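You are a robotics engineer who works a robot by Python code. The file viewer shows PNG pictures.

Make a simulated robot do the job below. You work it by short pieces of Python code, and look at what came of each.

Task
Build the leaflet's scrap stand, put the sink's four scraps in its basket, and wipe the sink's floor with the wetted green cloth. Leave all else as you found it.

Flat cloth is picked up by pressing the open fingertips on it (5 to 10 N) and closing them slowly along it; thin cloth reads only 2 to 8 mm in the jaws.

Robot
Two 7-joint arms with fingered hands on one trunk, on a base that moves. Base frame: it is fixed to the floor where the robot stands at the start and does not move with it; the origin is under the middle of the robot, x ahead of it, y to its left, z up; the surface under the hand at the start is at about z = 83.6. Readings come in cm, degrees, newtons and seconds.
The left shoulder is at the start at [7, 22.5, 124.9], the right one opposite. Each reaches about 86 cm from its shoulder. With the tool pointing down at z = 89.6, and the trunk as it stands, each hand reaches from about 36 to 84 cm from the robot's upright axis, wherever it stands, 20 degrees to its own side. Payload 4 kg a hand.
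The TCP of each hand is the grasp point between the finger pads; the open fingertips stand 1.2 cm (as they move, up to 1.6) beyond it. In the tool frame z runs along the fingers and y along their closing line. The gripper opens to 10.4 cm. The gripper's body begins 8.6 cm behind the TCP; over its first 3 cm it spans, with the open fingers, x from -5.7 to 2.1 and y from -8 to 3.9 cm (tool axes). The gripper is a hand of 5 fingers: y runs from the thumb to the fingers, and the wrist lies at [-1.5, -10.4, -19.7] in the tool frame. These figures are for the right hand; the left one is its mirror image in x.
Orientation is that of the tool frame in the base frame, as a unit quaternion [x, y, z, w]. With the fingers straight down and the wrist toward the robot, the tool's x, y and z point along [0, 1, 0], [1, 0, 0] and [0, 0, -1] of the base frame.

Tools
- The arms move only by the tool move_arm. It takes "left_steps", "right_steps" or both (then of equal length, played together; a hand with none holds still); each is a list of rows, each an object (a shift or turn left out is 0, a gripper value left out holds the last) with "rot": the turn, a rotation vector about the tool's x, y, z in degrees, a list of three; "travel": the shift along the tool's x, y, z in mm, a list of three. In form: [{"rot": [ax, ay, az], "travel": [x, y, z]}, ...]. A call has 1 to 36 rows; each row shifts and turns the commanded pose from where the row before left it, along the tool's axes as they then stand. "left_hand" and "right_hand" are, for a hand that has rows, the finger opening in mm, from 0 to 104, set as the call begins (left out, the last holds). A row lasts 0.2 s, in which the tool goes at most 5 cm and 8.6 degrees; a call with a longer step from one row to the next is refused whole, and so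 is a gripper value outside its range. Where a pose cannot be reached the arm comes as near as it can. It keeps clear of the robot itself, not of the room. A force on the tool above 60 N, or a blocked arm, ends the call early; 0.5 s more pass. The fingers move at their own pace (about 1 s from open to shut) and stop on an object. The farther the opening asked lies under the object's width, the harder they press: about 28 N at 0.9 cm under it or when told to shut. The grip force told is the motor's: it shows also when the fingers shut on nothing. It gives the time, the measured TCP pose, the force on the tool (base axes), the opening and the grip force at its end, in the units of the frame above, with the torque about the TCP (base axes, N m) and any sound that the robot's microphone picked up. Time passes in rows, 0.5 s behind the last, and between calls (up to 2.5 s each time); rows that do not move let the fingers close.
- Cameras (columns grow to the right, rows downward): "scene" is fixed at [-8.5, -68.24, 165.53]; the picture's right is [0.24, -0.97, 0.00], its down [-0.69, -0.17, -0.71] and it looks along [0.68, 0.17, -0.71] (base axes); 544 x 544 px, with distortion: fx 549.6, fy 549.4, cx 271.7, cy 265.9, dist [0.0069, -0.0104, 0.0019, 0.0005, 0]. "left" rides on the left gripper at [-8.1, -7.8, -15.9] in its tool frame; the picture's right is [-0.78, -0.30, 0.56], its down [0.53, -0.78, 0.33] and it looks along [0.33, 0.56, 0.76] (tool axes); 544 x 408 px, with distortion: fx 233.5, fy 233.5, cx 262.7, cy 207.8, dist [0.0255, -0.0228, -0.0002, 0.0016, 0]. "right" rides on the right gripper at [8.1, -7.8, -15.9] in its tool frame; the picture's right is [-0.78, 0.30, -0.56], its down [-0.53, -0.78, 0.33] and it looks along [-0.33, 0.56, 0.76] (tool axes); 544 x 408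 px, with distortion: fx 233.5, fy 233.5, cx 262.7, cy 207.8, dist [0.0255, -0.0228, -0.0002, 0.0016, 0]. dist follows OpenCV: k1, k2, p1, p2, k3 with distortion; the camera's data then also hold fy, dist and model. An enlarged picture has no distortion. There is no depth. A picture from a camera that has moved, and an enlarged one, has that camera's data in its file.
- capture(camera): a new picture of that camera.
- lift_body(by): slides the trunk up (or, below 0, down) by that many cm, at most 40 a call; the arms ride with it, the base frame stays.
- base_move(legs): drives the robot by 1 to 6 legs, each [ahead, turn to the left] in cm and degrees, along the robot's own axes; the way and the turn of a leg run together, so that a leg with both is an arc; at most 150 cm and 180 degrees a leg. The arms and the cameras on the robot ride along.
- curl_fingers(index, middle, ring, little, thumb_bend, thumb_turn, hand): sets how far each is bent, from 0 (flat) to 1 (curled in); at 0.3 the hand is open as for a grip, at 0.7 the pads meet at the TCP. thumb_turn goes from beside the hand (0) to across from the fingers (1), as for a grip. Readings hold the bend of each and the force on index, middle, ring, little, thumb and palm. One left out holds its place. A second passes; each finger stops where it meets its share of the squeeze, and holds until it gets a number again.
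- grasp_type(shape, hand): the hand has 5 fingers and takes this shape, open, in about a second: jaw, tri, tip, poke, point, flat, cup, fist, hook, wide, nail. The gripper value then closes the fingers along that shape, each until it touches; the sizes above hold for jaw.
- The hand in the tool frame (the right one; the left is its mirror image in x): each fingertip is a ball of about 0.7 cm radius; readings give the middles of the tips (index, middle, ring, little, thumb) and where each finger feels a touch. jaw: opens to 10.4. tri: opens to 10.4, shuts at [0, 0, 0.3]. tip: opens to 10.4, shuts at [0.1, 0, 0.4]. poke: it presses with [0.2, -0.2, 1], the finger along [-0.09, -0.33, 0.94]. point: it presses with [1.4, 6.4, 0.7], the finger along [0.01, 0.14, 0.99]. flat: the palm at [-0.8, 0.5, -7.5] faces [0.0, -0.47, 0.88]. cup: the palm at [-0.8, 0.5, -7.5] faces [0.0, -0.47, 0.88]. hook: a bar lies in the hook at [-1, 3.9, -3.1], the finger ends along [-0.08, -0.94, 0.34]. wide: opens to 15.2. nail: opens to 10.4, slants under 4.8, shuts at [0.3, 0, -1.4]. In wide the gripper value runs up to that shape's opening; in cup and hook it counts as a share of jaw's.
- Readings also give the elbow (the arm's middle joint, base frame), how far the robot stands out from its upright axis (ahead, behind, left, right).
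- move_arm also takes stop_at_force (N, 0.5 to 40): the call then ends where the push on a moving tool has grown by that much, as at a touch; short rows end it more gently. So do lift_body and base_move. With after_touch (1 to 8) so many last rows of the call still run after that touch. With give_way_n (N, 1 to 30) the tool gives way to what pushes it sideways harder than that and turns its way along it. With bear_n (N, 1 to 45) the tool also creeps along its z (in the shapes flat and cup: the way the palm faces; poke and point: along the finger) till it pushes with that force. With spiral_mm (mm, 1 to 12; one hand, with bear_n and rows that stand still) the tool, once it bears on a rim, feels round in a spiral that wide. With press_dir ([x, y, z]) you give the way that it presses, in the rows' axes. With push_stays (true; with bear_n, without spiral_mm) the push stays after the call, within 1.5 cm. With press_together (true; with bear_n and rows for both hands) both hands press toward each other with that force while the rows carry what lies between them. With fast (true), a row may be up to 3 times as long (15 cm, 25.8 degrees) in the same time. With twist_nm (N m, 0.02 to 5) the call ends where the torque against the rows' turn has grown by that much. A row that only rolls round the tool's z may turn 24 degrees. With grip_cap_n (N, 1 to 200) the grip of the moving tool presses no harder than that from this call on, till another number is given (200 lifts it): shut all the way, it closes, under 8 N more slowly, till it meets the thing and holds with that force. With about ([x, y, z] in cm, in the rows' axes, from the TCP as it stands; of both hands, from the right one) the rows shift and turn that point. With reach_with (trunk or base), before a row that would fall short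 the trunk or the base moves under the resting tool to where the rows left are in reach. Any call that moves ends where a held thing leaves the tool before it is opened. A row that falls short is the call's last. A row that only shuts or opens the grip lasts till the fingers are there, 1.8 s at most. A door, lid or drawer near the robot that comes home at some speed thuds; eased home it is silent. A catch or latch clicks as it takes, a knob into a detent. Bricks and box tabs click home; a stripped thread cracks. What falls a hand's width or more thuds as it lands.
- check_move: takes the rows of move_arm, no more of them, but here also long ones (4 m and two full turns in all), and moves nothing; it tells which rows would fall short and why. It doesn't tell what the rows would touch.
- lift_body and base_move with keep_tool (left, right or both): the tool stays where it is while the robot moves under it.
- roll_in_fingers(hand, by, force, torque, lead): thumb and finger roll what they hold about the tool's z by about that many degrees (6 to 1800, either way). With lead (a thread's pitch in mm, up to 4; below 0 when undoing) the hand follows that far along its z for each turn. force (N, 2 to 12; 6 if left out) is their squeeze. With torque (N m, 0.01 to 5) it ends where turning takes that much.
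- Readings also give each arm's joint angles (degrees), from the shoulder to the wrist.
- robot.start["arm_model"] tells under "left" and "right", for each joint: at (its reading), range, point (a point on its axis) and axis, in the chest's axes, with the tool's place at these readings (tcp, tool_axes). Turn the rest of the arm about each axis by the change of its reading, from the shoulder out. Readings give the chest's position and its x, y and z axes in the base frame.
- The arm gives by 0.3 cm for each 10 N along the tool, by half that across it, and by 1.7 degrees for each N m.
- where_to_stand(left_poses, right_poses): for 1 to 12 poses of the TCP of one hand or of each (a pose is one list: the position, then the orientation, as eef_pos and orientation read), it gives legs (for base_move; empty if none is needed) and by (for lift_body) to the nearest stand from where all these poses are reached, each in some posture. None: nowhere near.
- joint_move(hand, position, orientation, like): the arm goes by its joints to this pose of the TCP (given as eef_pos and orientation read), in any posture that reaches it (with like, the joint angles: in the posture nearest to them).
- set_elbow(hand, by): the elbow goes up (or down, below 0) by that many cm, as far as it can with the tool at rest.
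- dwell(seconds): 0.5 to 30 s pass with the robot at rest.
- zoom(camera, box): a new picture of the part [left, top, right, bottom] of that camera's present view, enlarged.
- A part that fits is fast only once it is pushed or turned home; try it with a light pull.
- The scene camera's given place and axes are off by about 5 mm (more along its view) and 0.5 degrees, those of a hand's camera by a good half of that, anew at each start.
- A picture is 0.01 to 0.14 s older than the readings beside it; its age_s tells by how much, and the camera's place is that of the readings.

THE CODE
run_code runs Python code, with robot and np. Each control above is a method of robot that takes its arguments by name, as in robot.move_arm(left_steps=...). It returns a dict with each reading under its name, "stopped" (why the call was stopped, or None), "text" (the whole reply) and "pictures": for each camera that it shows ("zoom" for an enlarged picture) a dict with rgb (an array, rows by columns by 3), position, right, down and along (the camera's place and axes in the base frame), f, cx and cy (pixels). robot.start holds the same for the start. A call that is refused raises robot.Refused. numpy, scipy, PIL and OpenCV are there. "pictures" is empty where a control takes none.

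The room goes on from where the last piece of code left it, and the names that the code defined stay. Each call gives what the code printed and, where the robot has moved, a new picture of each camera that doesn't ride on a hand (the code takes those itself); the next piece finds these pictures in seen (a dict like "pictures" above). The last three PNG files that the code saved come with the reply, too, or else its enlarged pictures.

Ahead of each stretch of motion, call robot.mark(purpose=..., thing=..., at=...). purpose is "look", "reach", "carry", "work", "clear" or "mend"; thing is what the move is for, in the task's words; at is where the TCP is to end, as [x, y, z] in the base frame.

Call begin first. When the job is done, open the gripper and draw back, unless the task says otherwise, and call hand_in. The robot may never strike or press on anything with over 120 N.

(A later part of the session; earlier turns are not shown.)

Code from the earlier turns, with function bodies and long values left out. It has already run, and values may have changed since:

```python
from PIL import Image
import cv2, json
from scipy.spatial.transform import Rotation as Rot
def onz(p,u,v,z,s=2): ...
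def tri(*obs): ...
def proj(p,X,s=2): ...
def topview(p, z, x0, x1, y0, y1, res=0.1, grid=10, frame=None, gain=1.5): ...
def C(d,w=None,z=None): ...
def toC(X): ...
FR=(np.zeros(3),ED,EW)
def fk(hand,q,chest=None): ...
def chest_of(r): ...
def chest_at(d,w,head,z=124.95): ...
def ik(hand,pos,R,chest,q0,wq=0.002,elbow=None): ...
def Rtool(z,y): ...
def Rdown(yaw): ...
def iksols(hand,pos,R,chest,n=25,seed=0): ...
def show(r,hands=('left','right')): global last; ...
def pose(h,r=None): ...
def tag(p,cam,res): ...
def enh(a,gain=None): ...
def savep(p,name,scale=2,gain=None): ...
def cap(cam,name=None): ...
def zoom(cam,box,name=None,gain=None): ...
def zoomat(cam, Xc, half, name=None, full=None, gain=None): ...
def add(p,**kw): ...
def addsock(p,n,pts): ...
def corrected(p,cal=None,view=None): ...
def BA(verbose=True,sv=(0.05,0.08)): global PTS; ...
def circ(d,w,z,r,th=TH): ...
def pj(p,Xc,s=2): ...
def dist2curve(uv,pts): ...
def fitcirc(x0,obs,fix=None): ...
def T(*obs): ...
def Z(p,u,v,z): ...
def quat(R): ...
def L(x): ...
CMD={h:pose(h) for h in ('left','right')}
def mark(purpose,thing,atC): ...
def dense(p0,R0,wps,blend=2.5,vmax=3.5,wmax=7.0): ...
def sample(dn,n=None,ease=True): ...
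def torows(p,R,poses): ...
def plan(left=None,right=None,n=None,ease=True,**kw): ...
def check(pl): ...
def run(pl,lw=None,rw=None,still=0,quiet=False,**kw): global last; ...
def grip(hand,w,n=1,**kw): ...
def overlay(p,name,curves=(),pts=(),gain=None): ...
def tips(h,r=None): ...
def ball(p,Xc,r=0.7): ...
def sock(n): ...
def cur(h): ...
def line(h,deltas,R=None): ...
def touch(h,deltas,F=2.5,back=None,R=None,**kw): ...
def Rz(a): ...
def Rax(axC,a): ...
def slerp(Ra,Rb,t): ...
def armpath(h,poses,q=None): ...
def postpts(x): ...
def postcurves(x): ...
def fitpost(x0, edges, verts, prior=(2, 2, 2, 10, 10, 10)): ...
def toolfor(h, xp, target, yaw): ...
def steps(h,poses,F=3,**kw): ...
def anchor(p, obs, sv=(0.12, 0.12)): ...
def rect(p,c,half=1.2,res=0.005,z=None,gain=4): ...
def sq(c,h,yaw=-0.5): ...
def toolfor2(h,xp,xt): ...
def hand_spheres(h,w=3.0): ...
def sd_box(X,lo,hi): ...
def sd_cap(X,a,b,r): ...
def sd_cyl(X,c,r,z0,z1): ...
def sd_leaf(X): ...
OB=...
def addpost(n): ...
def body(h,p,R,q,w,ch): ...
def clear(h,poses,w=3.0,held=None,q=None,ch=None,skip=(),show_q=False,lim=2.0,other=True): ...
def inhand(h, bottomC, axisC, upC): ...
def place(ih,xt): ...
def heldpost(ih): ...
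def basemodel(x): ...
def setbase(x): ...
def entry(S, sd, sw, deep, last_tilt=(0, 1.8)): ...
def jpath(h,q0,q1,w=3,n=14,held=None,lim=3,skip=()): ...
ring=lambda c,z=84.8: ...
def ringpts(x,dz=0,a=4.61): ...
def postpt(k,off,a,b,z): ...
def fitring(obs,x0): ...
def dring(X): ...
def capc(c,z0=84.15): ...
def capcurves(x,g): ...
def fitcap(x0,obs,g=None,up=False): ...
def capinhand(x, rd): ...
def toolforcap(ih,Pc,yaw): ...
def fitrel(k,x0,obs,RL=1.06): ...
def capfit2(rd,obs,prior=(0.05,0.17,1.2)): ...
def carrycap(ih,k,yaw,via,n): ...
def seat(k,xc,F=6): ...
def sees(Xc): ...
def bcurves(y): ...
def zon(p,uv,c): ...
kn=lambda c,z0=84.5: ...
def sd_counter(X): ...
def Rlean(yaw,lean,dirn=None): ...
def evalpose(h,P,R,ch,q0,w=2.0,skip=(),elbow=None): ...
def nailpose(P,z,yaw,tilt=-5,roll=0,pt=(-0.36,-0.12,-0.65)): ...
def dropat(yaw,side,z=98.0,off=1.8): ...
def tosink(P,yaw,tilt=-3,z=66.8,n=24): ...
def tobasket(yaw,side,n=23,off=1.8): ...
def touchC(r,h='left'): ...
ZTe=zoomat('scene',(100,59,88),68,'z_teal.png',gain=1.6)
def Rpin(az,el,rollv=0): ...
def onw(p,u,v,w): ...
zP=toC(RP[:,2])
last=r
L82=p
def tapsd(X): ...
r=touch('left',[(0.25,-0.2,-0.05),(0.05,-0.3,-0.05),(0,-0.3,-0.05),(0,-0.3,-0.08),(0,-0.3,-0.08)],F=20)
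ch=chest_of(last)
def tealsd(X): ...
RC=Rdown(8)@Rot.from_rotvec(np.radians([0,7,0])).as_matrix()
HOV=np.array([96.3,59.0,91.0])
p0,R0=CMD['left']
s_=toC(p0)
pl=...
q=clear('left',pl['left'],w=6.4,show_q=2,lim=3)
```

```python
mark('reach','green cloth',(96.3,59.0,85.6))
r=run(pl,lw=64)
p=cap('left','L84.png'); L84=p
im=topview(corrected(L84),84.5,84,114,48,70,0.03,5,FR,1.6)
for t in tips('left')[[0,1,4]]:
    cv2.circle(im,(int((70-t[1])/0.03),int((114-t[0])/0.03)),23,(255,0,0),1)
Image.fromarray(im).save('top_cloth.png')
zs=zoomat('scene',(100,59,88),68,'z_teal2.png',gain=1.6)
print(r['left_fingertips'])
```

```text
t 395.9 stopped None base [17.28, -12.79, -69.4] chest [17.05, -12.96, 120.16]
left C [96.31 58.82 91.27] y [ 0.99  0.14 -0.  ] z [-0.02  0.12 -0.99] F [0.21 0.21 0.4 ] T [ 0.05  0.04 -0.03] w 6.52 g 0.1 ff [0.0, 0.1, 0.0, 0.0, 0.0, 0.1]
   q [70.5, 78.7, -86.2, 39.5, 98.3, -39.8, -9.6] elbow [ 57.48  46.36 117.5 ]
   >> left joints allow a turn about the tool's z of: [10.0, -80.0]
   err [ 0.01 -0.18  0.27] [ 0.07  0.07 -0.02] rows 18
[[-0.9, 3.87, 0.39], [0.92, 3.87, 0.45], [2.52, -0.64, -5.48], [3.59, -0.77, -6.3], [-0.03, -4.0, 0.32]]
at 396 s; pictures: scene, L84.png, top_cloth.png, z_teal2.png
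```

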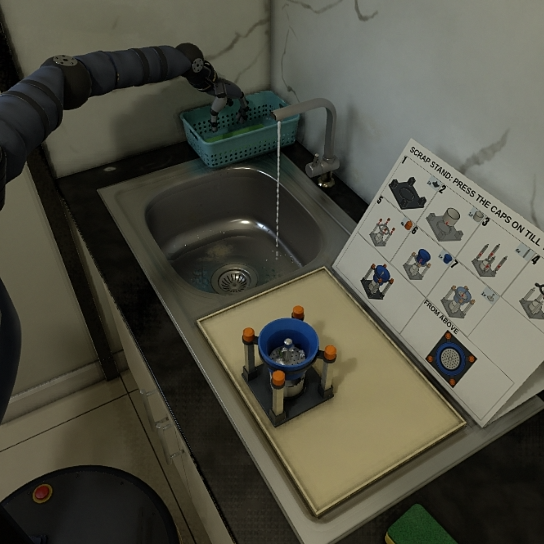

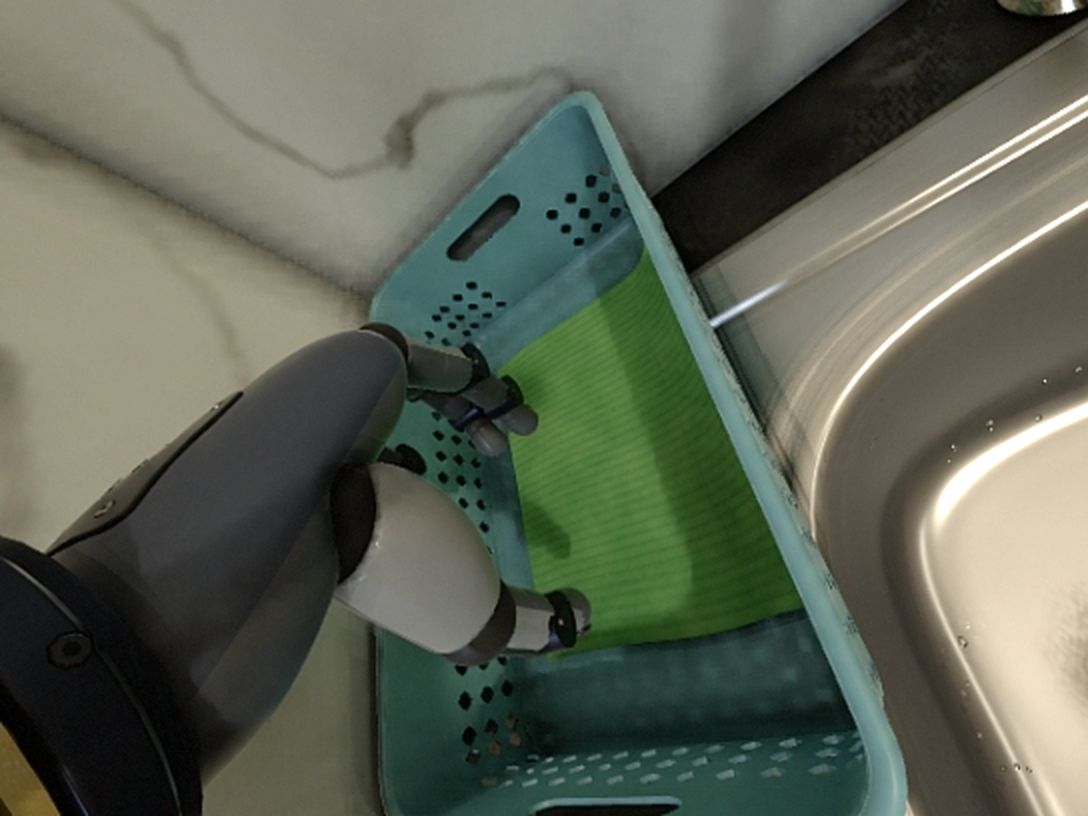

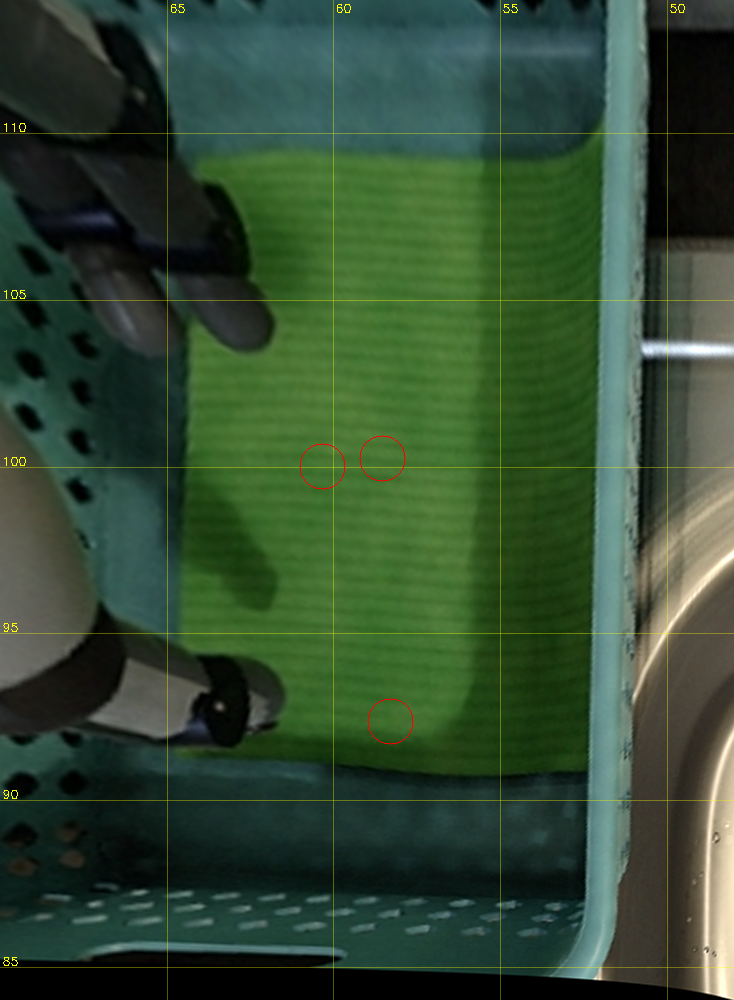

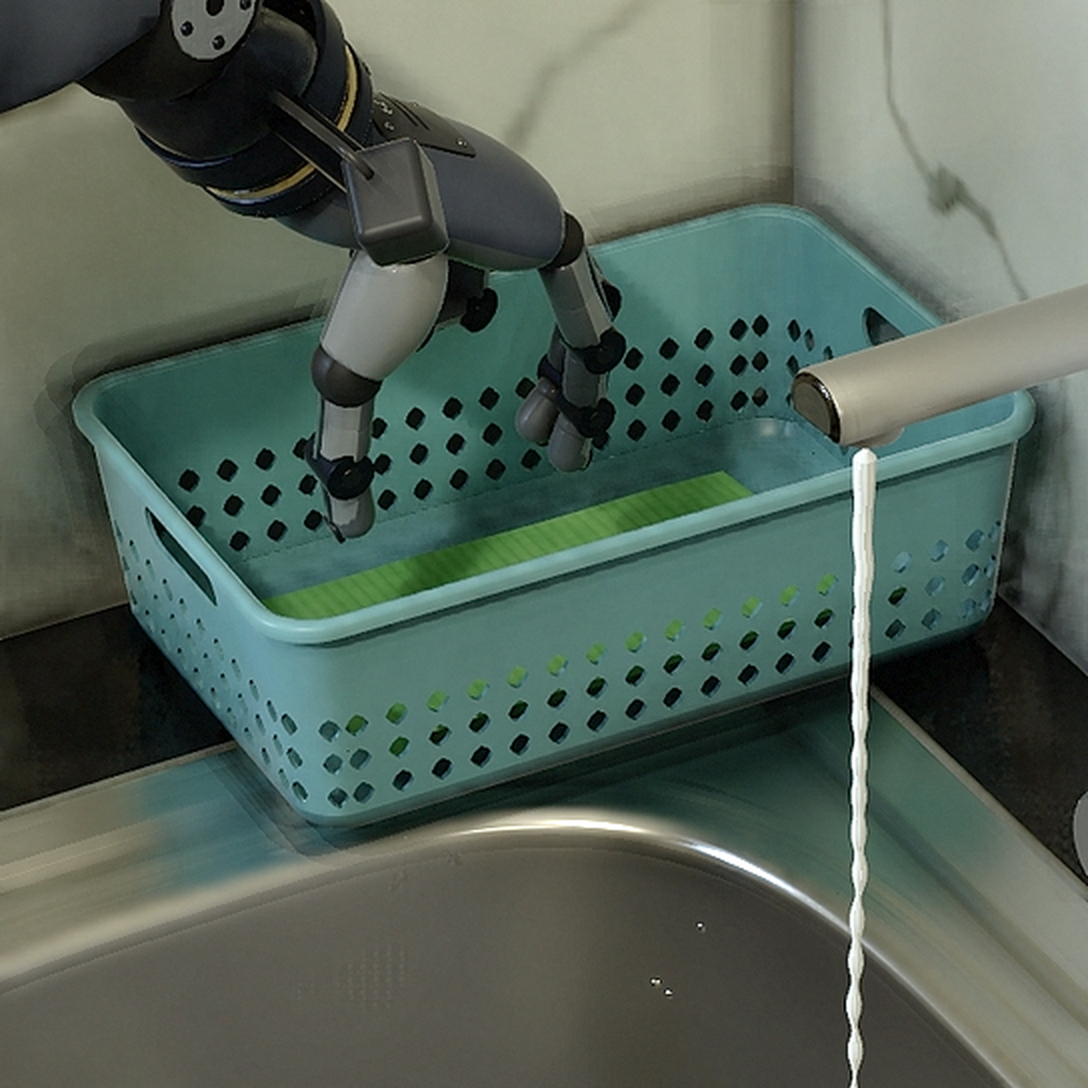

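```python
mark('reach','green cloth',(97.3,58.0,85.5))
CMD['left']=(pose('left')[0],CMD['left'][1])
poses=[(C(97.0,58.3,89.2),RC),(C(97.3,58.0,87.3),RC)]
check({'left':poses+[(C(97.3,58.0,85.3),RC)]}); clear('left',poses+[(C(97.3,58.0,85.5),RC)],w=6.5,lim=3,show_q=1)
r=run({'left':poses},quiet=True)
r=touch('left',[(0,0,-0.45)]*6,F=4)
print(touchC(r),tips('left')[[0,1,4]])
mark('work','green cloth',(97.3,58.0,85.5))
r=grip('left',65,n=3,bear_n=8)
print(touchC(r),tips('left')[[0,1,4]])
```

```text
every row is in reach
left fingertips at the last pose, as now bent (base frame): [[112.4, -30.7, 84.8], [113.5, -29.3, 85.0], [110.4, -25.8, 91.1], [110.9, -24.9, 91.9], [106.7, -25.2, 85.0]]
0 [97.  58.3 89.2] [ 68.  75. -86.  35. 101. -38. -12.] 0.0 0.0 elb [ 59.  45. 116.]
1 [97.3 58.  87.3] [ 65.  73. -85.  32. 104. -36. -14.] 0.0 0.0 elb [ 59.  44. 115.]
2 [97.3 58.  85.5] [ 62.  70. -84.  28. 108. -35. -17.] 0.0 0.0 elb [ 60.  43. 114.]
clearances<3: {('counter', 'tip'): (0.2, 2), ('counter', 'fing'): (1.7, 2), ('counter', 'thumb'): (2.0, 2), ('teal', 'thumb'): (3.0, 2), ('teal', 'little'): (2.8, 2)}
t 398.5 stopped stopped in row 6 (left hand): the force on the tool changed by as much as was asked; the commanded pose now lies on the row's line, as far along as the tool got base [17.28, -12.79, -69.4] chest [17.01, -13.06, 120.26]
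left C [97.26 58.05 85.99] y [0.99 0.14 0.  ] z [-0.01  0.12 -0.99] F [-0.42  0.99  1.4 ] T [ 0.01 -0.04  0.  ] w 6.54 g 0.0 ff [0.0, 0.0, 0.1, 0.1, 0.1, 0.0]
   q [61.6, 70.8, -82.9, 28.5, 106.8, -35.0, -16.9] elbow [ 59.89  43.37 114.29]
   >> left joints allow a turn about the tool's z of: [0.0, 0.0]
   >> stopped in row 6 (left hand): the force on the tool changed by as much as was asked; the commanded pose now lies on the row's line, as far along as the tool got
   cmd [97.3  58.   85.99]
[] [[101.21  57.75  85.51]
 [100.96  59.55  85.67]
 [ 93.29  57.51  85.66]]
t 399.6 stopped None base [17.28, -12.79, -69.5] chest [16.94, -13.04, 120.24]
left C [97.16 58.16 85.85] y [0.99 0.14 0.  ] z [-0.01  0.12 -0.99] F [0.85 0.28 7.1 ] T [ 0.02 -0.13  0.02] w 6.58 g 0.1 ff [0.1, 0.0, 0.0, 0.0, 0.0, 0.0]
   q [61.2, 70.5, -82.5, 28.0, 107.2, -34.8, -17.3] elbow [ 60.07  43.34 114.23]
   >> left joints allow a turn about the tool's z of: [0.0, 0.0]
   err [-0.14  0.16 -0.14] [ 0.11 -0.2   0.22] rows 3
[] [[101.25  57.85  85.35]
 [100.95  59.61  85.55]
 [ 93.2   57.6   85.51]]
at 400 s; pictures: scene
```

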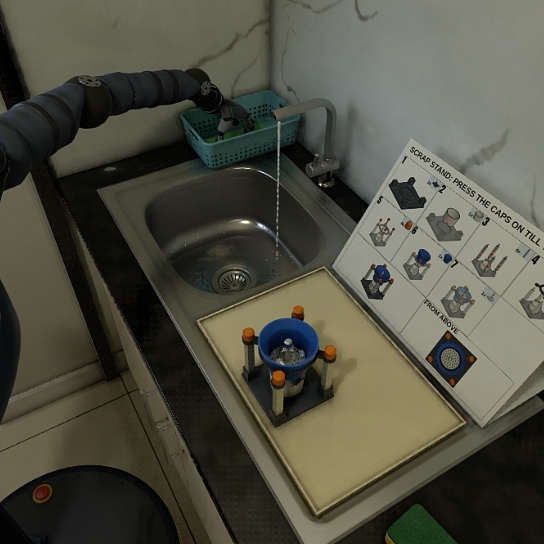

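```python
r=grip('left',0,n=12,bear_n=8,grip_cap_n=7.5)
print(touchC(r),tips('left')[[0,1,4]])
p=cap('left','L85.png'); zl=zoomat('left',(97.3,58,85.5),70,'z_cloth.png',full=p,gain=1.6)
```

```text
t 402.6 stopped None base [17.28, -12.79, -69.4] chest [16.9, -13.04, 120.24]
left C [97.21 58.14 85.92] y [0.99 0.14 0.01] z [-0.01  0.12 -0.99] F [1.13 0.71 8.8 ] T [-0.01 -0.05  0.02] w 0.0 g 0.1 ff [0.0, 0.0, 0.0, 0.0, 0.0, 0.0]
   q [61.2, 70.5, -82.3, 27.9, 107.1, -34.9, -17.3] elbow [ 60.07  43.34 114.23]
   >> left joints allow a turn about the tool's z of: [0.0, 0.0]
   err [ 0.05 -0.02  0.07] [-0.11 -0.33 -0.02] rows 12
[] [[98.63 57.56 85.34]
 [97.23 59.09 85.39]
 [95.79 58.11 85.37]]
at 403 s; pictures: scene, L85.png, z_cloth.png
```

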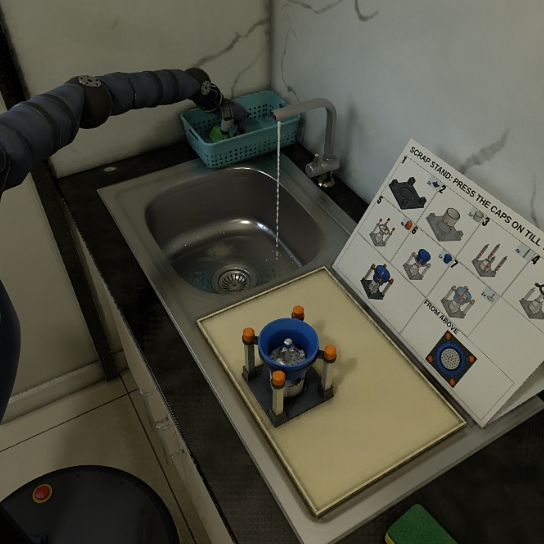

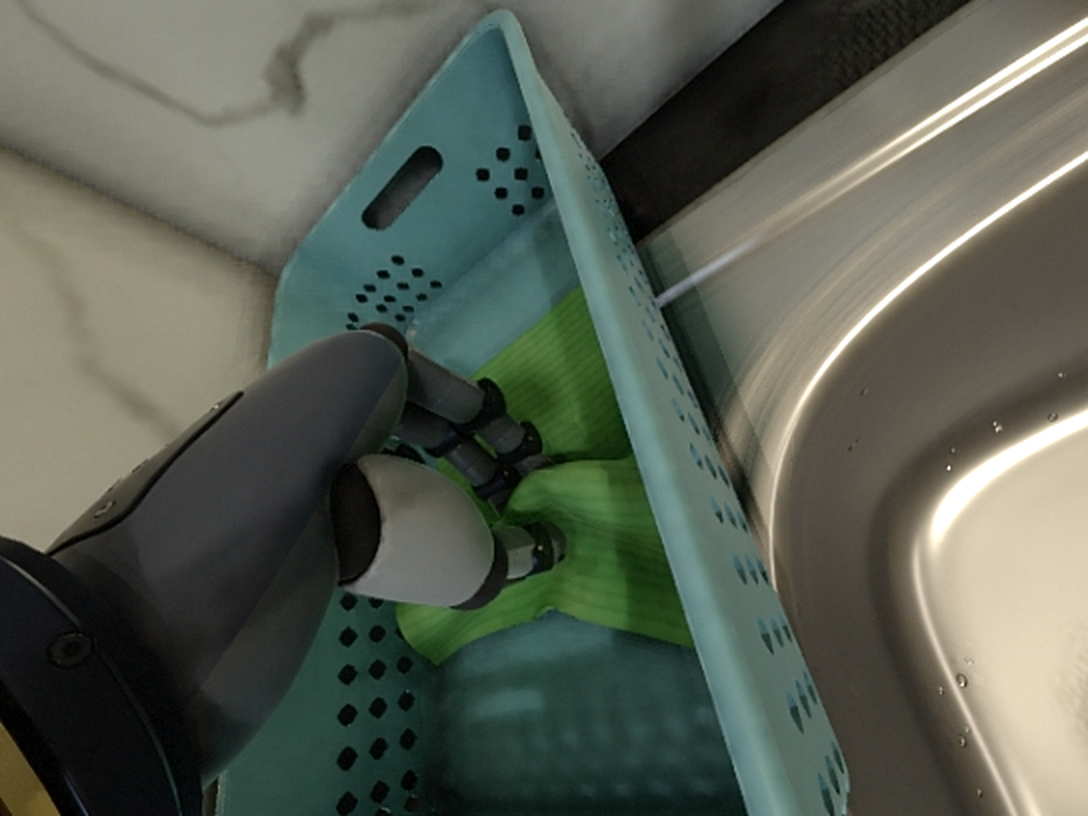

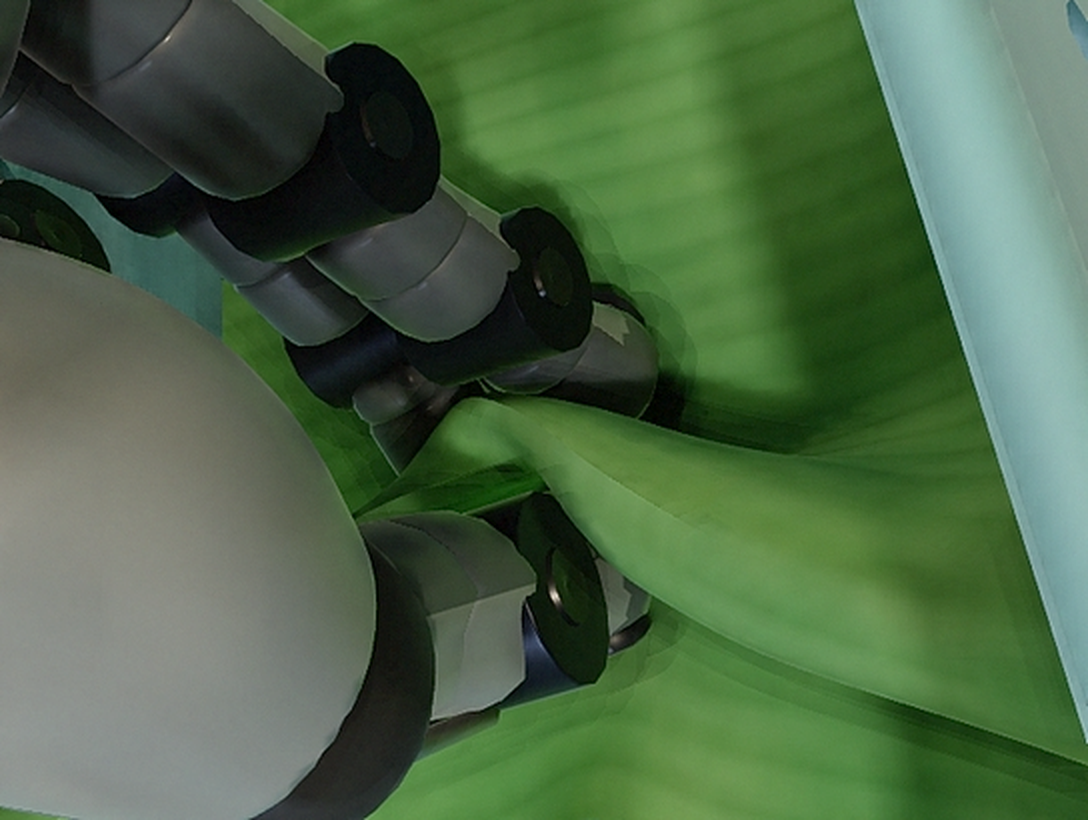

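```python
r=grip('left',0,n=5,bear_n=5,grip_cap_n=200)
print(r['left_fingertips'])
mark('carry','green cloth',(96.0,35.0,92.0))
r=run(line('left',[(0,0,0.6),(0,0,1.2),(0,0,1.6),(0,0,1.6)]))
print(r['left_fingertips'])
p=cap('left','L86.png'); zl=zoomat('left',toC(pose('left')[0]),70,'z_cloth.png',full=p,gain=1.6)
zs=zoomat('scene',(100,59,88),68,'z_teal2.png',gain=1.6)
```

```text
t 404.9 stopped None base [17.28, -12.79, -69.4] chest [16.96, -13.03, 120.23]
left C [97.19 58.19 85.89] y [0.99 0.14 0.  ] z [-0.02  0.12 -0.99] F [-1.06  0.21  5.9 ] T [0.02 0.06 0.02] w 0.0 g 28.0 ff [0.1, 0.0, 0.0, 0.0, 0.1, 0.0]
   q [61.4, 70.5, -82.4, 28.0, 106.7, -35.2, -17.1] elbow [ 60.07  43.34 114.23]
   >> left joints allow a turn about the tool's z of: [0.0, 0.0]
   err [-0.02  0.05 -0.03] [ 0.25  0.41 -0.13] rows 5
[[-0.9, 0.14, 0.35], [0.82, 0.16, 0.51], [2.62, -0.5, -6.6], [3.7, -0.63, -7.12], [0.09, -1.18, 0.39]]
t 406.1 stopped None base [17.28, -12.79, -69.4] chest [17.03, -13.05, 120.31]
left C [97.26 58.24 90.89] y [ 0.99  0.14 -0.  ] z [-0.02  0.12 -0.99] F [-0.07  0.35 -0.6 ] T [0.04 0.   0.  ] w 0.0 g 28.4 ff [0.0, 0.0, 0.1, 0.0, 0.0, 0.1]
   q [68.6, 75.9, -83.0, 36.2, 97.3, -40.1, -10.3] elbow [ 58.78  45.42 116.32]
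   >> left joints allow a turn about the tool's z of: [10.0, -70.0]
   err [0.07 0.06 0.  ] [-0.03  0.24  0.17] rows 4
[[-0.83, 0.13, 0.38], [0.82, 0.16, 0.51], [2.45, -0.41, -6.55], [3.7, -0.63, -7.12], [0.09, -1.18, 0.39]]
at 406 s; pictures: scene, L86.png, z_cloth.png, z_teal2.png
```

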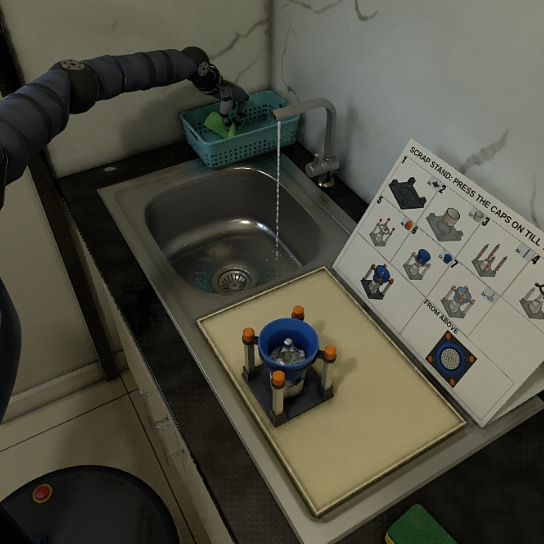

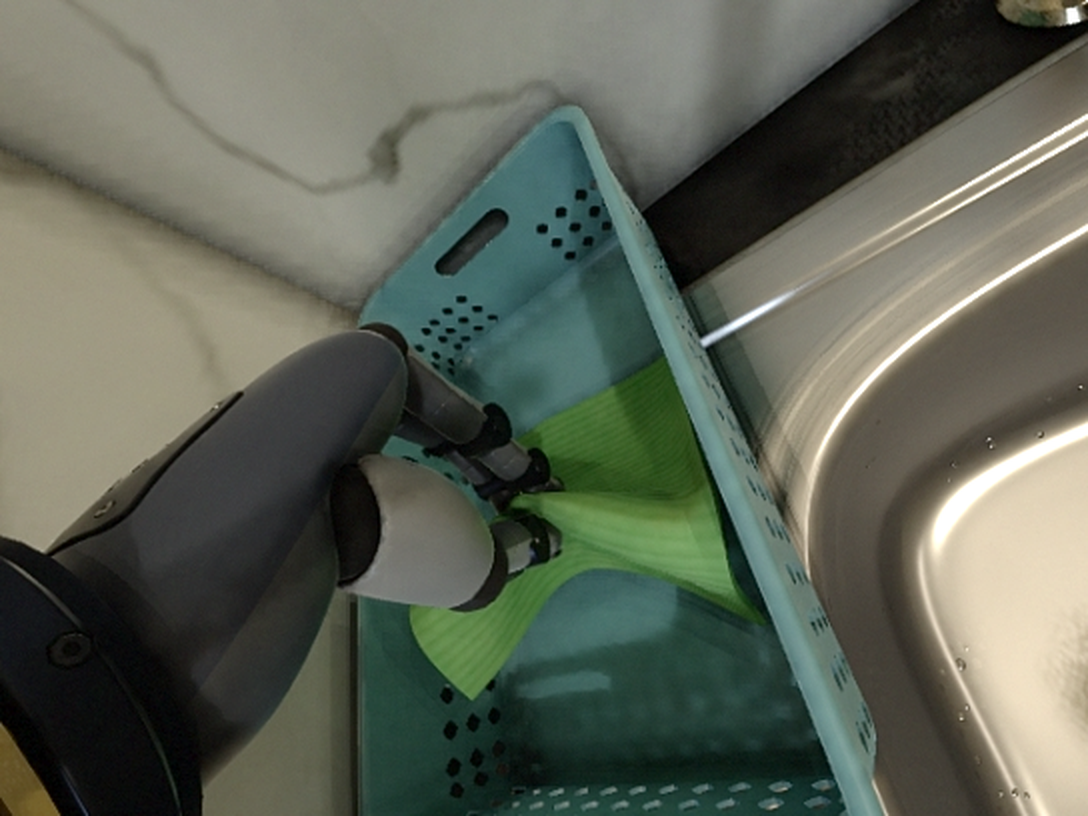

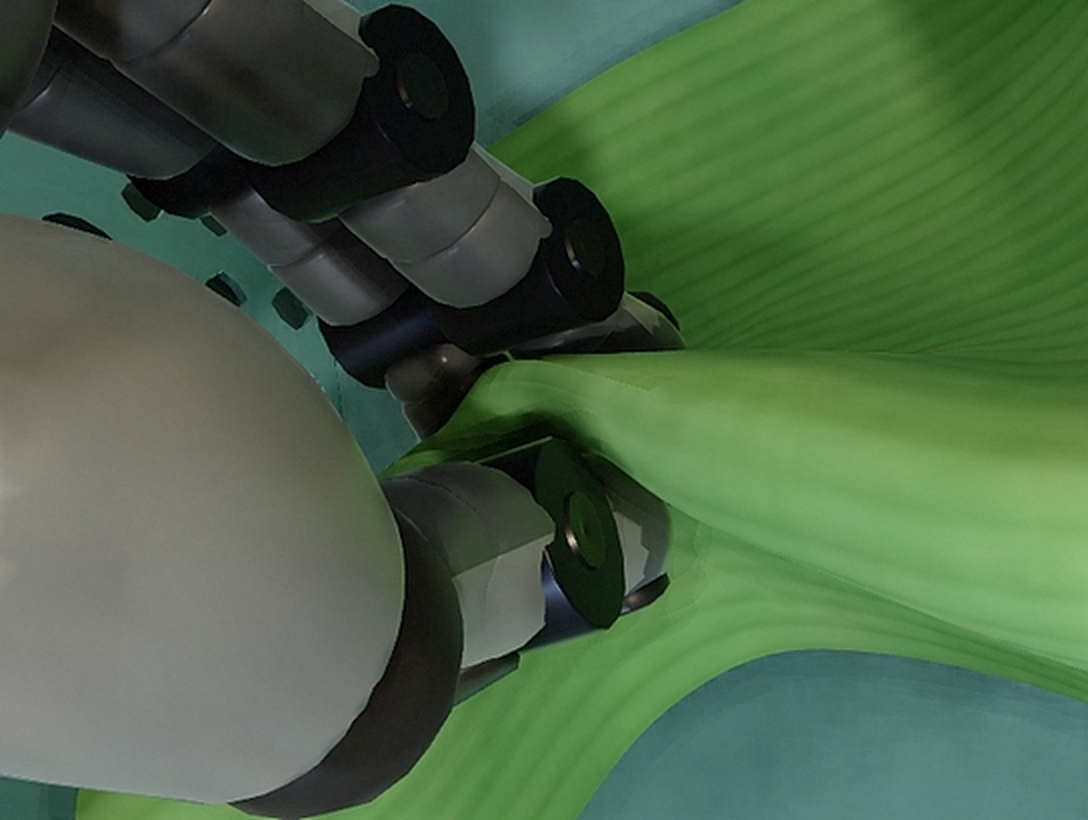

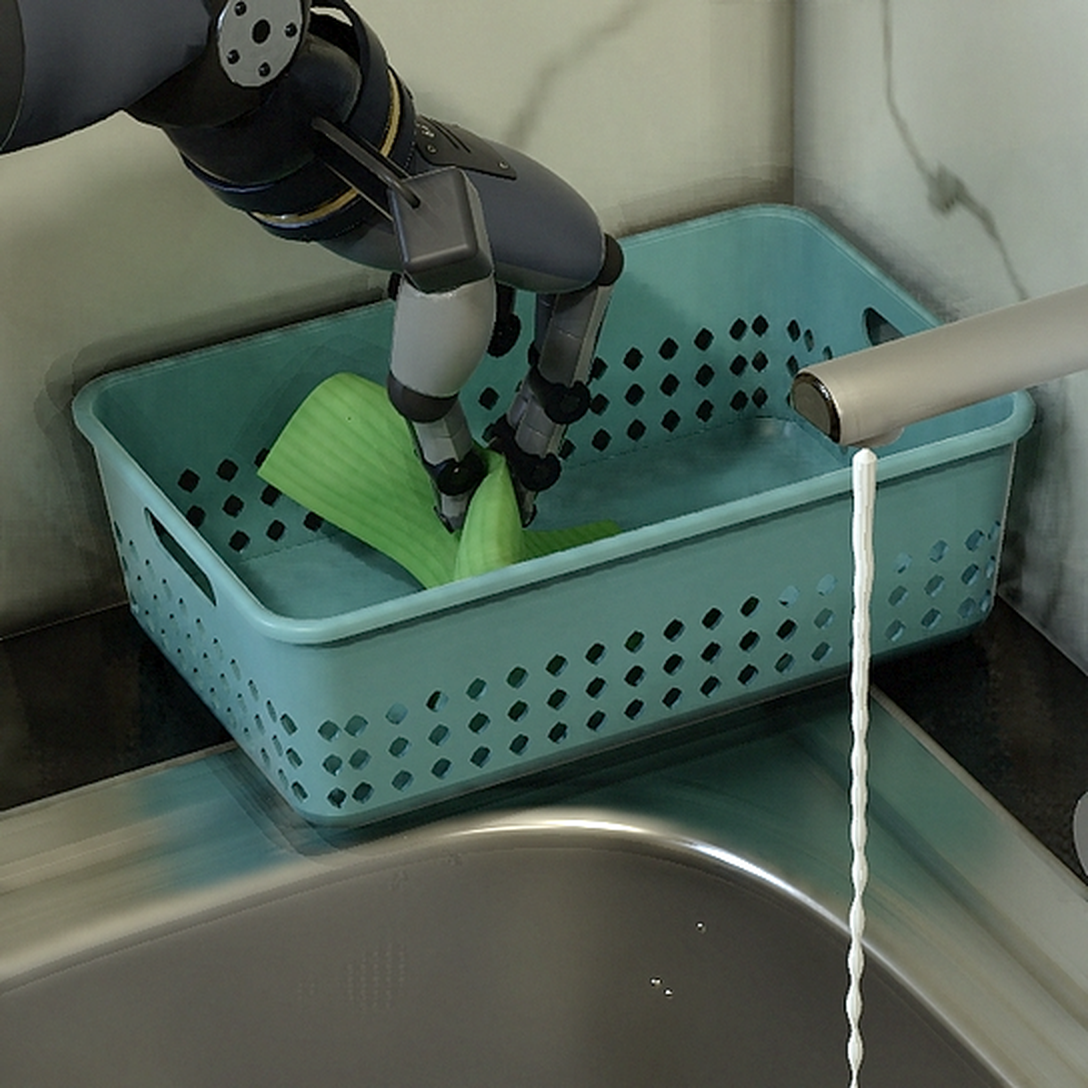

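```python
def Rt(yaw,tilt=0,roll=0): return Rdown(yaw)@Rot.from_rotvec(np.radians([tilt,roll,0])).as_matrix()
RW=Rt(0,-28,0); print(toC(RW[:,2]))
p0,R0=CMD['left']
pl=plan(left=[((96.8,57.8,98),R0),((95.3,54.5,102),slerp(R0,RW,0.15)),((92,47,101.5),slerp(R0,RW,0.4)),((89,40,94),slerp(R0,RW,0.75)),((88,35.5,82),RW)],n=18)
check(pl); q=clear('left',pl['left'],w=0.5,show_q=3,lim=4)
r=run(pl)
print(r['left_fingertips'])
p=cap('left','L87.png'); L87=p
zs=zoomat('scene',(90,34,80),70,'z_wet.png',gain=1.6)
```

```text
[ 0.47  0.   -0.88]
every row is in reach
left fingertips at the last pose, as now bent (base frame): [[86.9, -37.9, 81.6], [88.1, -36.9, 81.5], [86.7, -33.0, 87.4], [87.2, -31.9, 87.8], [86.7, -36.5, 81.0]]
0 [97.1 58.1 91.7] [ 70.  77. -83.  38.  95. -41.  -9.] 0.0 0.0 elb [ 58.  46. 117.]
3 [96.3 56.7 99.3] [ 79.  84. -81.  52.  83. -50.  -0.] 0.0 0.0 elb [ 55.  48. 120.]
6 [ 93.5  50.4 101.7] [ 79.  96. -81.  79.  73. -46.  19.] 0.0 0.0 elb [ 49.  51. 121.]
9 [90.7 44.1 98.4] [ 78. 102. -90.  97.  53. -34.  46.] 0.0 0.0 elb [ 46.  52. 121.]
12 [88.9 39.3 92.2] [  84.  101. -110.  105.   13.  -29.   85.] 0.0 0.1 elb [ 47.  52. 120.]
15 [88.2 36.5 84.5] [  83.   91. -127.  101.  -25.  -36.  127.] 0.0 0.1 elb [ 51.  50. 119.]
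17 [88.  35.5 82. ] [  79.   86. -129.   99.  -32.  -41.  138.] 0.0 0.0 elb [ 54.  49. 118.]
clearances<4: {}
t 410.2 stopped None base [17.28, -12.79, -69.4] chest [16.94, -13.04, 119.96]
left C [87.92 35.44 82.02] y [0.89 0.   0.46] z [ 0.46 -0.   -0.89] F [-0.07  0.07 -0.5 ] T [0.03 0.01 0.03] w 0.0 g 27.8 ff [0.0, 0.1, 0.0, 0.1, 0.0, 0.1]
   q [75.6, 87.0, -125.0, 99.2, -31.1, -39.9, 136.2] elbow [ 53.51  49.07 117.92]
   >> left joints allow a turn about the tool's z of: [30.0, -110.0]
   err [-0.08 -0.06  0.02] [-0.21  0.65  0.11] rows 18
[[-0.88, 0.14, 0.44], [0.82, 0.16, 0.51], [2.45, -0.41, -6.55], [3.7, -0.63, -7.12], [0.0, -1.19, 0.38]]
at 411 s; pictures: scene, L87.png, z_wet.png
```

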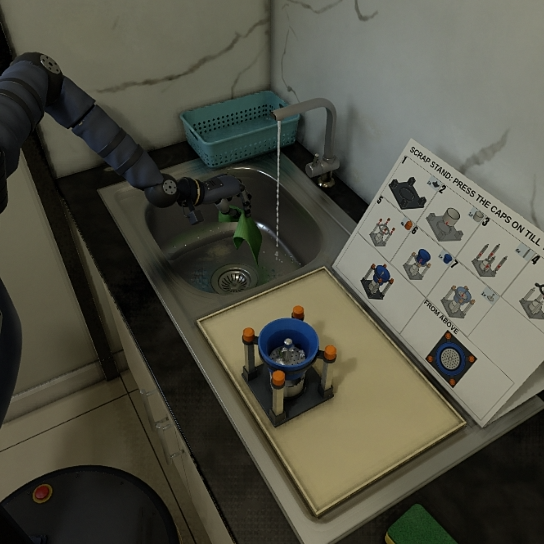

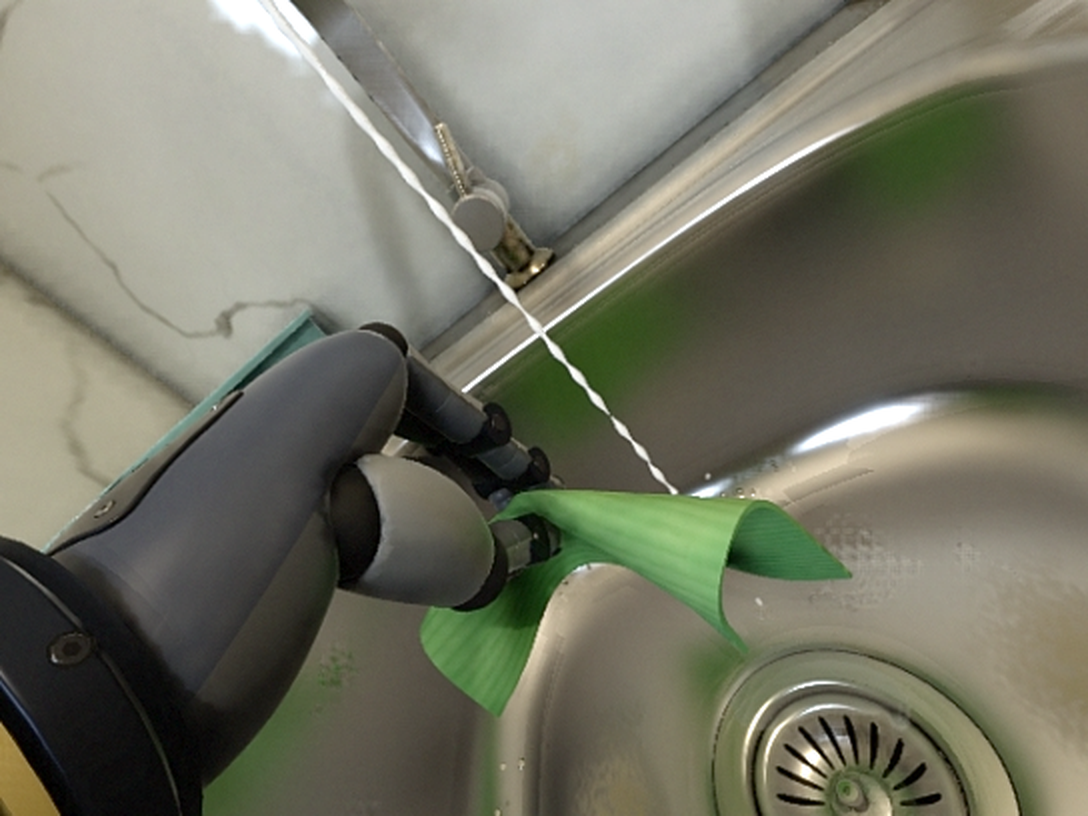

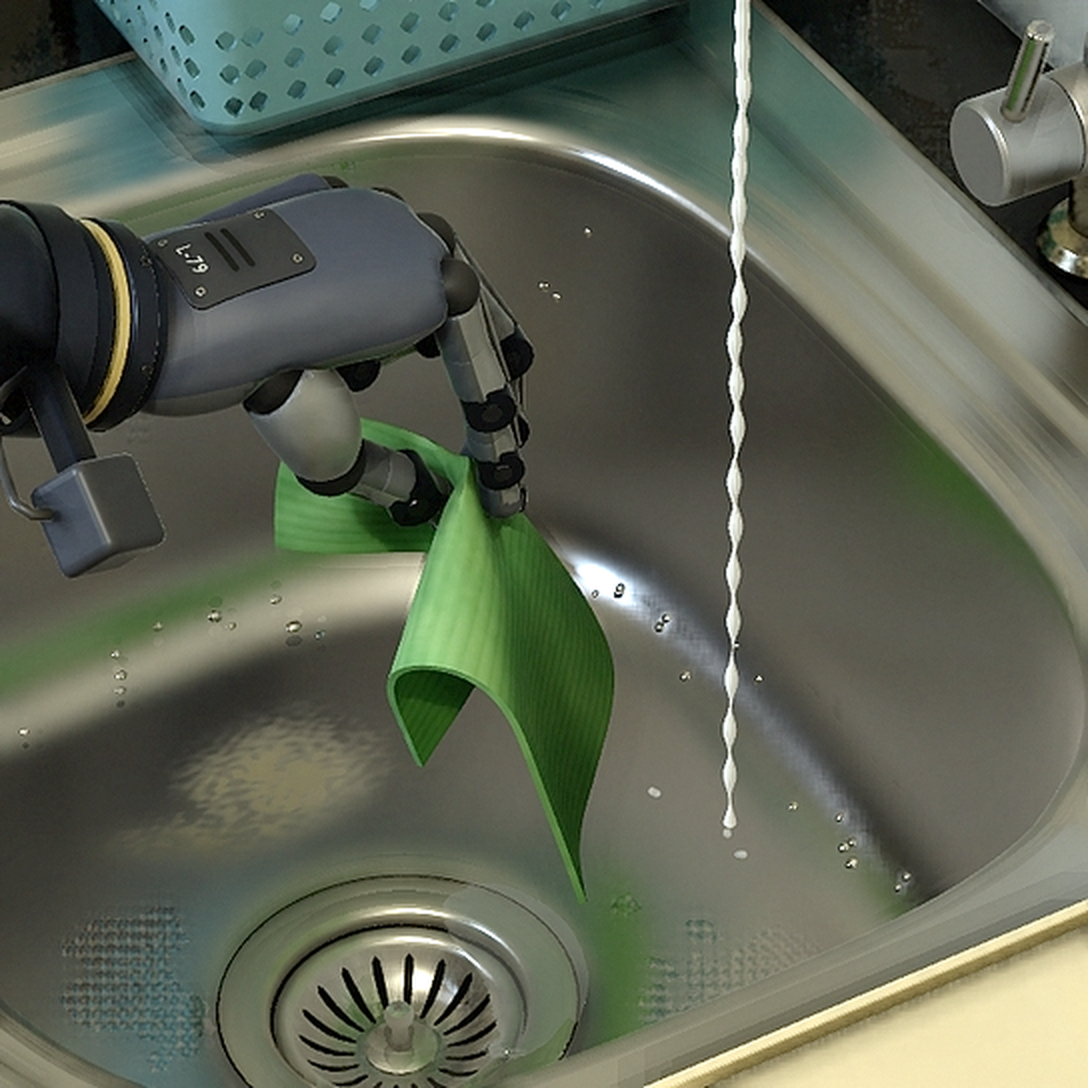

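```python
mark('work','green cloth',(94.8,37.0,80.5))
pl=plan(left=[((94.8,37.0,80.5),RW)],n=7)
clear('left',pl['left'],w=0.5,show_q=6,lim=4)
r=run(pl,still=8)
p=cap('left','L88.png')
zs=zoomat('scene',(93,34,80),70,'z_wet.png',gain=1.6)
```

```text
0 [88.4 35.6 81.9] [  75.   87. -125.   98.  -32.  -40.  137.] 0.0 0.0 elb [ 53.  49. 118.]
6 [94.8 37.  80.5] [  74.   78. -124.   82.  -34.  -32.  146.] 0.0 0.0 elb [ 57.  46. 116.]
clearances<4: {('stream', 'tip'): (1.8, 5), ('stream', 'fing'): (1.6, 6), ('counter', 'fing'): (2.3, 6), ('counter', 'tip'): (2.7, 6), ('stream', 'palm'): (3.2, 6), ('counter', 'ring'): (3.7, 6)}
t 414.2 stopped None base [17.28, -12.79, -69.4] chest [16.96, -13.04, 119.96]
left C [94.79 36.88 80.33] y [0.88 0.01 0.47] z [ 0.47 -0.01 -0.88] F [-0.21  0.07  0.5 ] T [0.01 0.01 0.03] w 0.0 g 27.6 ff [0.1, 0.1, 0.0, 0.0, 0.0, 0.0]
   q [72.6, 77.6, -122.2, 81.7, -34.0, -32.3, 145.9] elbow [ 57.28  46.19 115.95]
   >> left joints allow a turn about the tool's z of: [20.0, -140.0]
   err [-0.01 -0.12 -0.17] [-0.44  0.11  0.09] rows 7
at 415 s; pictures: scene, L88.png, z_wet.png
```

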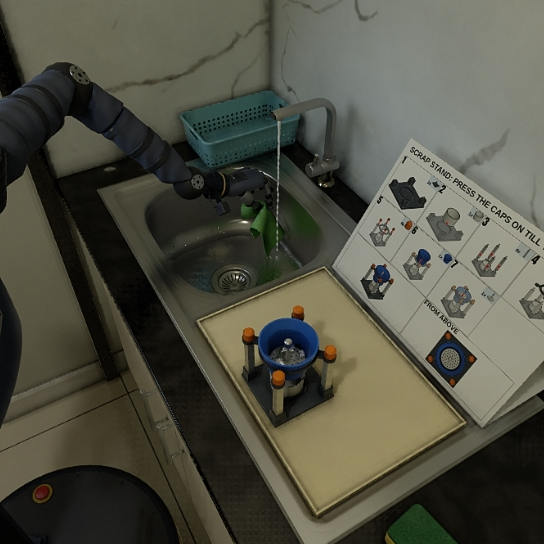

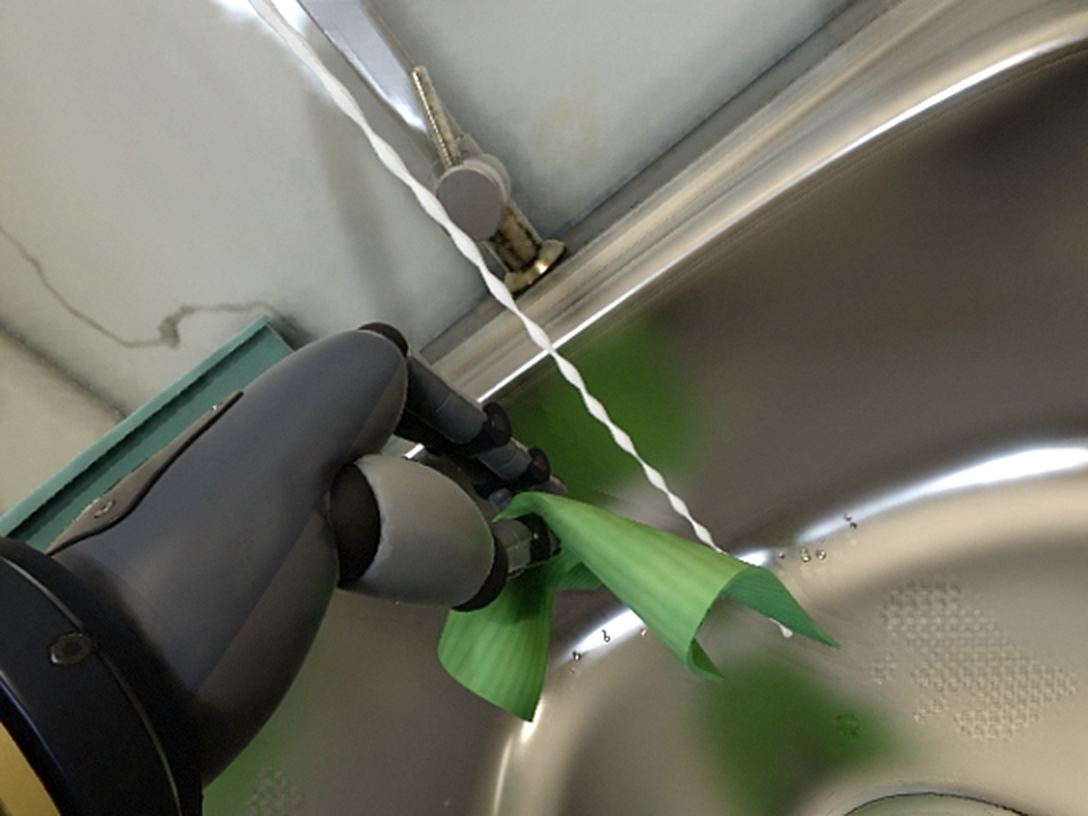

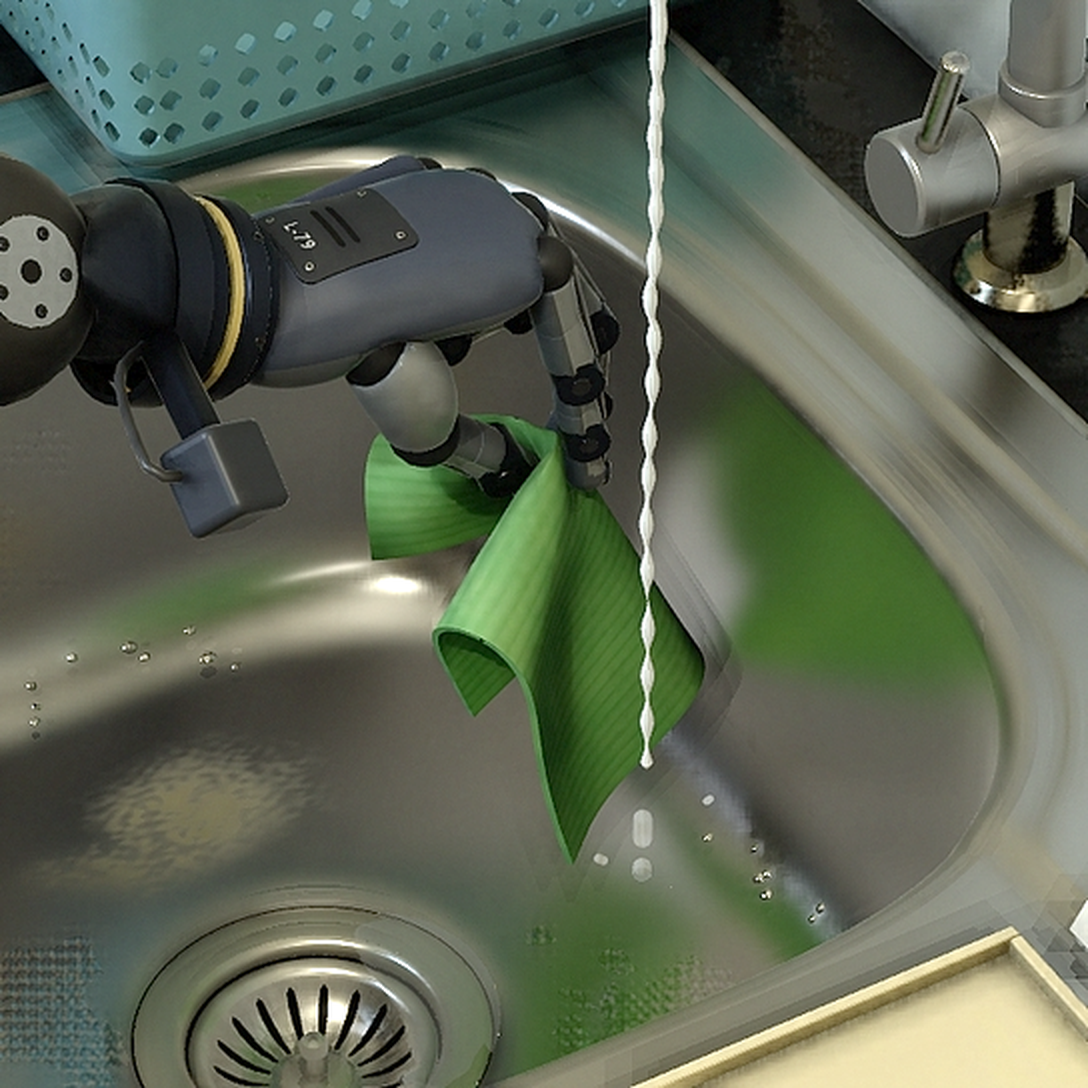

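```python
pL=cap('left'); 
for k,(a,b) in {'ridge end':((755,570),(480,632)),'flap corner':((838,645),(572,862)),'near corner':((722,680),(475,715)),'ridge start':((528,493),(556,435))}.items():
    print(k,T((pL,*a),(zs,*b)))
print('stream end',T((pL,787,633),(zs,646,762)))
print([onw(zs,705,670,w).round(1) for w in (34,36,38)])
```

```text
ridge end (array([88.13, 30.27, 80.72]), [0.02, 0.02])
flap corner (array([91.54, 30.3 , 69.55]), [0.21, 0.21])
near corner (array([89.84, 33.83, 73.78]), [0.0, 0.0])
ridge start (array([94.3 , 36.28, 81.44]), [0.15, 0.15])
stream end (array([93.89, 31.78, 70.33]), [1.27, 1.27])
[array([98.6, 34. , 71.6]), array([99.9, 36. , 69.5]), array([101.2,  38. ,  67.4])]
at 417 s; pictures: none, as the robot has not moved
```

```python
RW2=Rt(38,-28,0)
mark('work','green cloth',(94.6,36.0,80.5))
pl=plan(left=[((94.6,36.0,80.5),RW2)]); print(len(pl['left']))
check(pl); clear('left',pl['left'],w=0.5,show_q=6,lim=4)
r=run(pl,still=4)
pL=cap('left','L89.png')
zs=zoomat('scene',(93,34,80),70,'z_wet.png',gain=1.6)
```

```text
8
every row is in reach
left fingertips at the last pose, as now bent (base frame): [[92.5, -42.4, 80.1], [92.8, -40.8, 80.0], [89.2, -38.6, 85.9], [89.0, -37.4, 86.3], [91.4, -41.4, 79.4]]
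0 [94.8 37.  80.5] [  73.   77. -123.   82.  -30.  -34.  143.] 0.0 0.0 elb [ 57.  46. 116.]
6 [94.6 36.  80.5] [  75.   65. -120.   84.   11.  -68.  130.] 0.0 0.0 elb [ 62.  41. 115.]
7 [94.6 36.  80.5] [  75.   64. -120.   84.   12.  -69.  130.] 0.0 0.0 elb [ 63.  41. 115.]
clearances<4: {('counter', 'tip'): (2.6, 6), ('counter', 'fing'): (2.2, 2), ('counter', 'ring'): (3.8, 0), ('stream', 'tip'): (1.6, 5), ('stream', 'fing'): (0.9, 7), ('stream', 'palm'): (1.3, 7), ('stream', 'thumb'): (2.4, 7)}
t 419.9 stopped None base [17.28, -12.79, -69.4] chest [16.96, -13.05, 120.0]
left C [94.63 35.97 80.37] y [0.7  0.54 0.46] z [ 0.36  0.28 -0.89] F [-0.42 -0.28 -0.6 ] T [0.   0.04 0.03] w 0.0 g 27.9 ff [0.1, 0.0, 0.1, 0.0, 0.0, 0.0]
   q [74.1, 64.5, -119.4, 83.7, 12.2, -68.8, 129.9] elbow [ 62.45  40.9  114.57]
   >> left joints allow a turn about the tool's z of: [360.0, -100.0]
   err [ 0.03 -0.03 -0.13] [-0.28  0.58 -0.4 ] rows 8
at 420 s; pictures: scene, L89.png, z_wet.png
```

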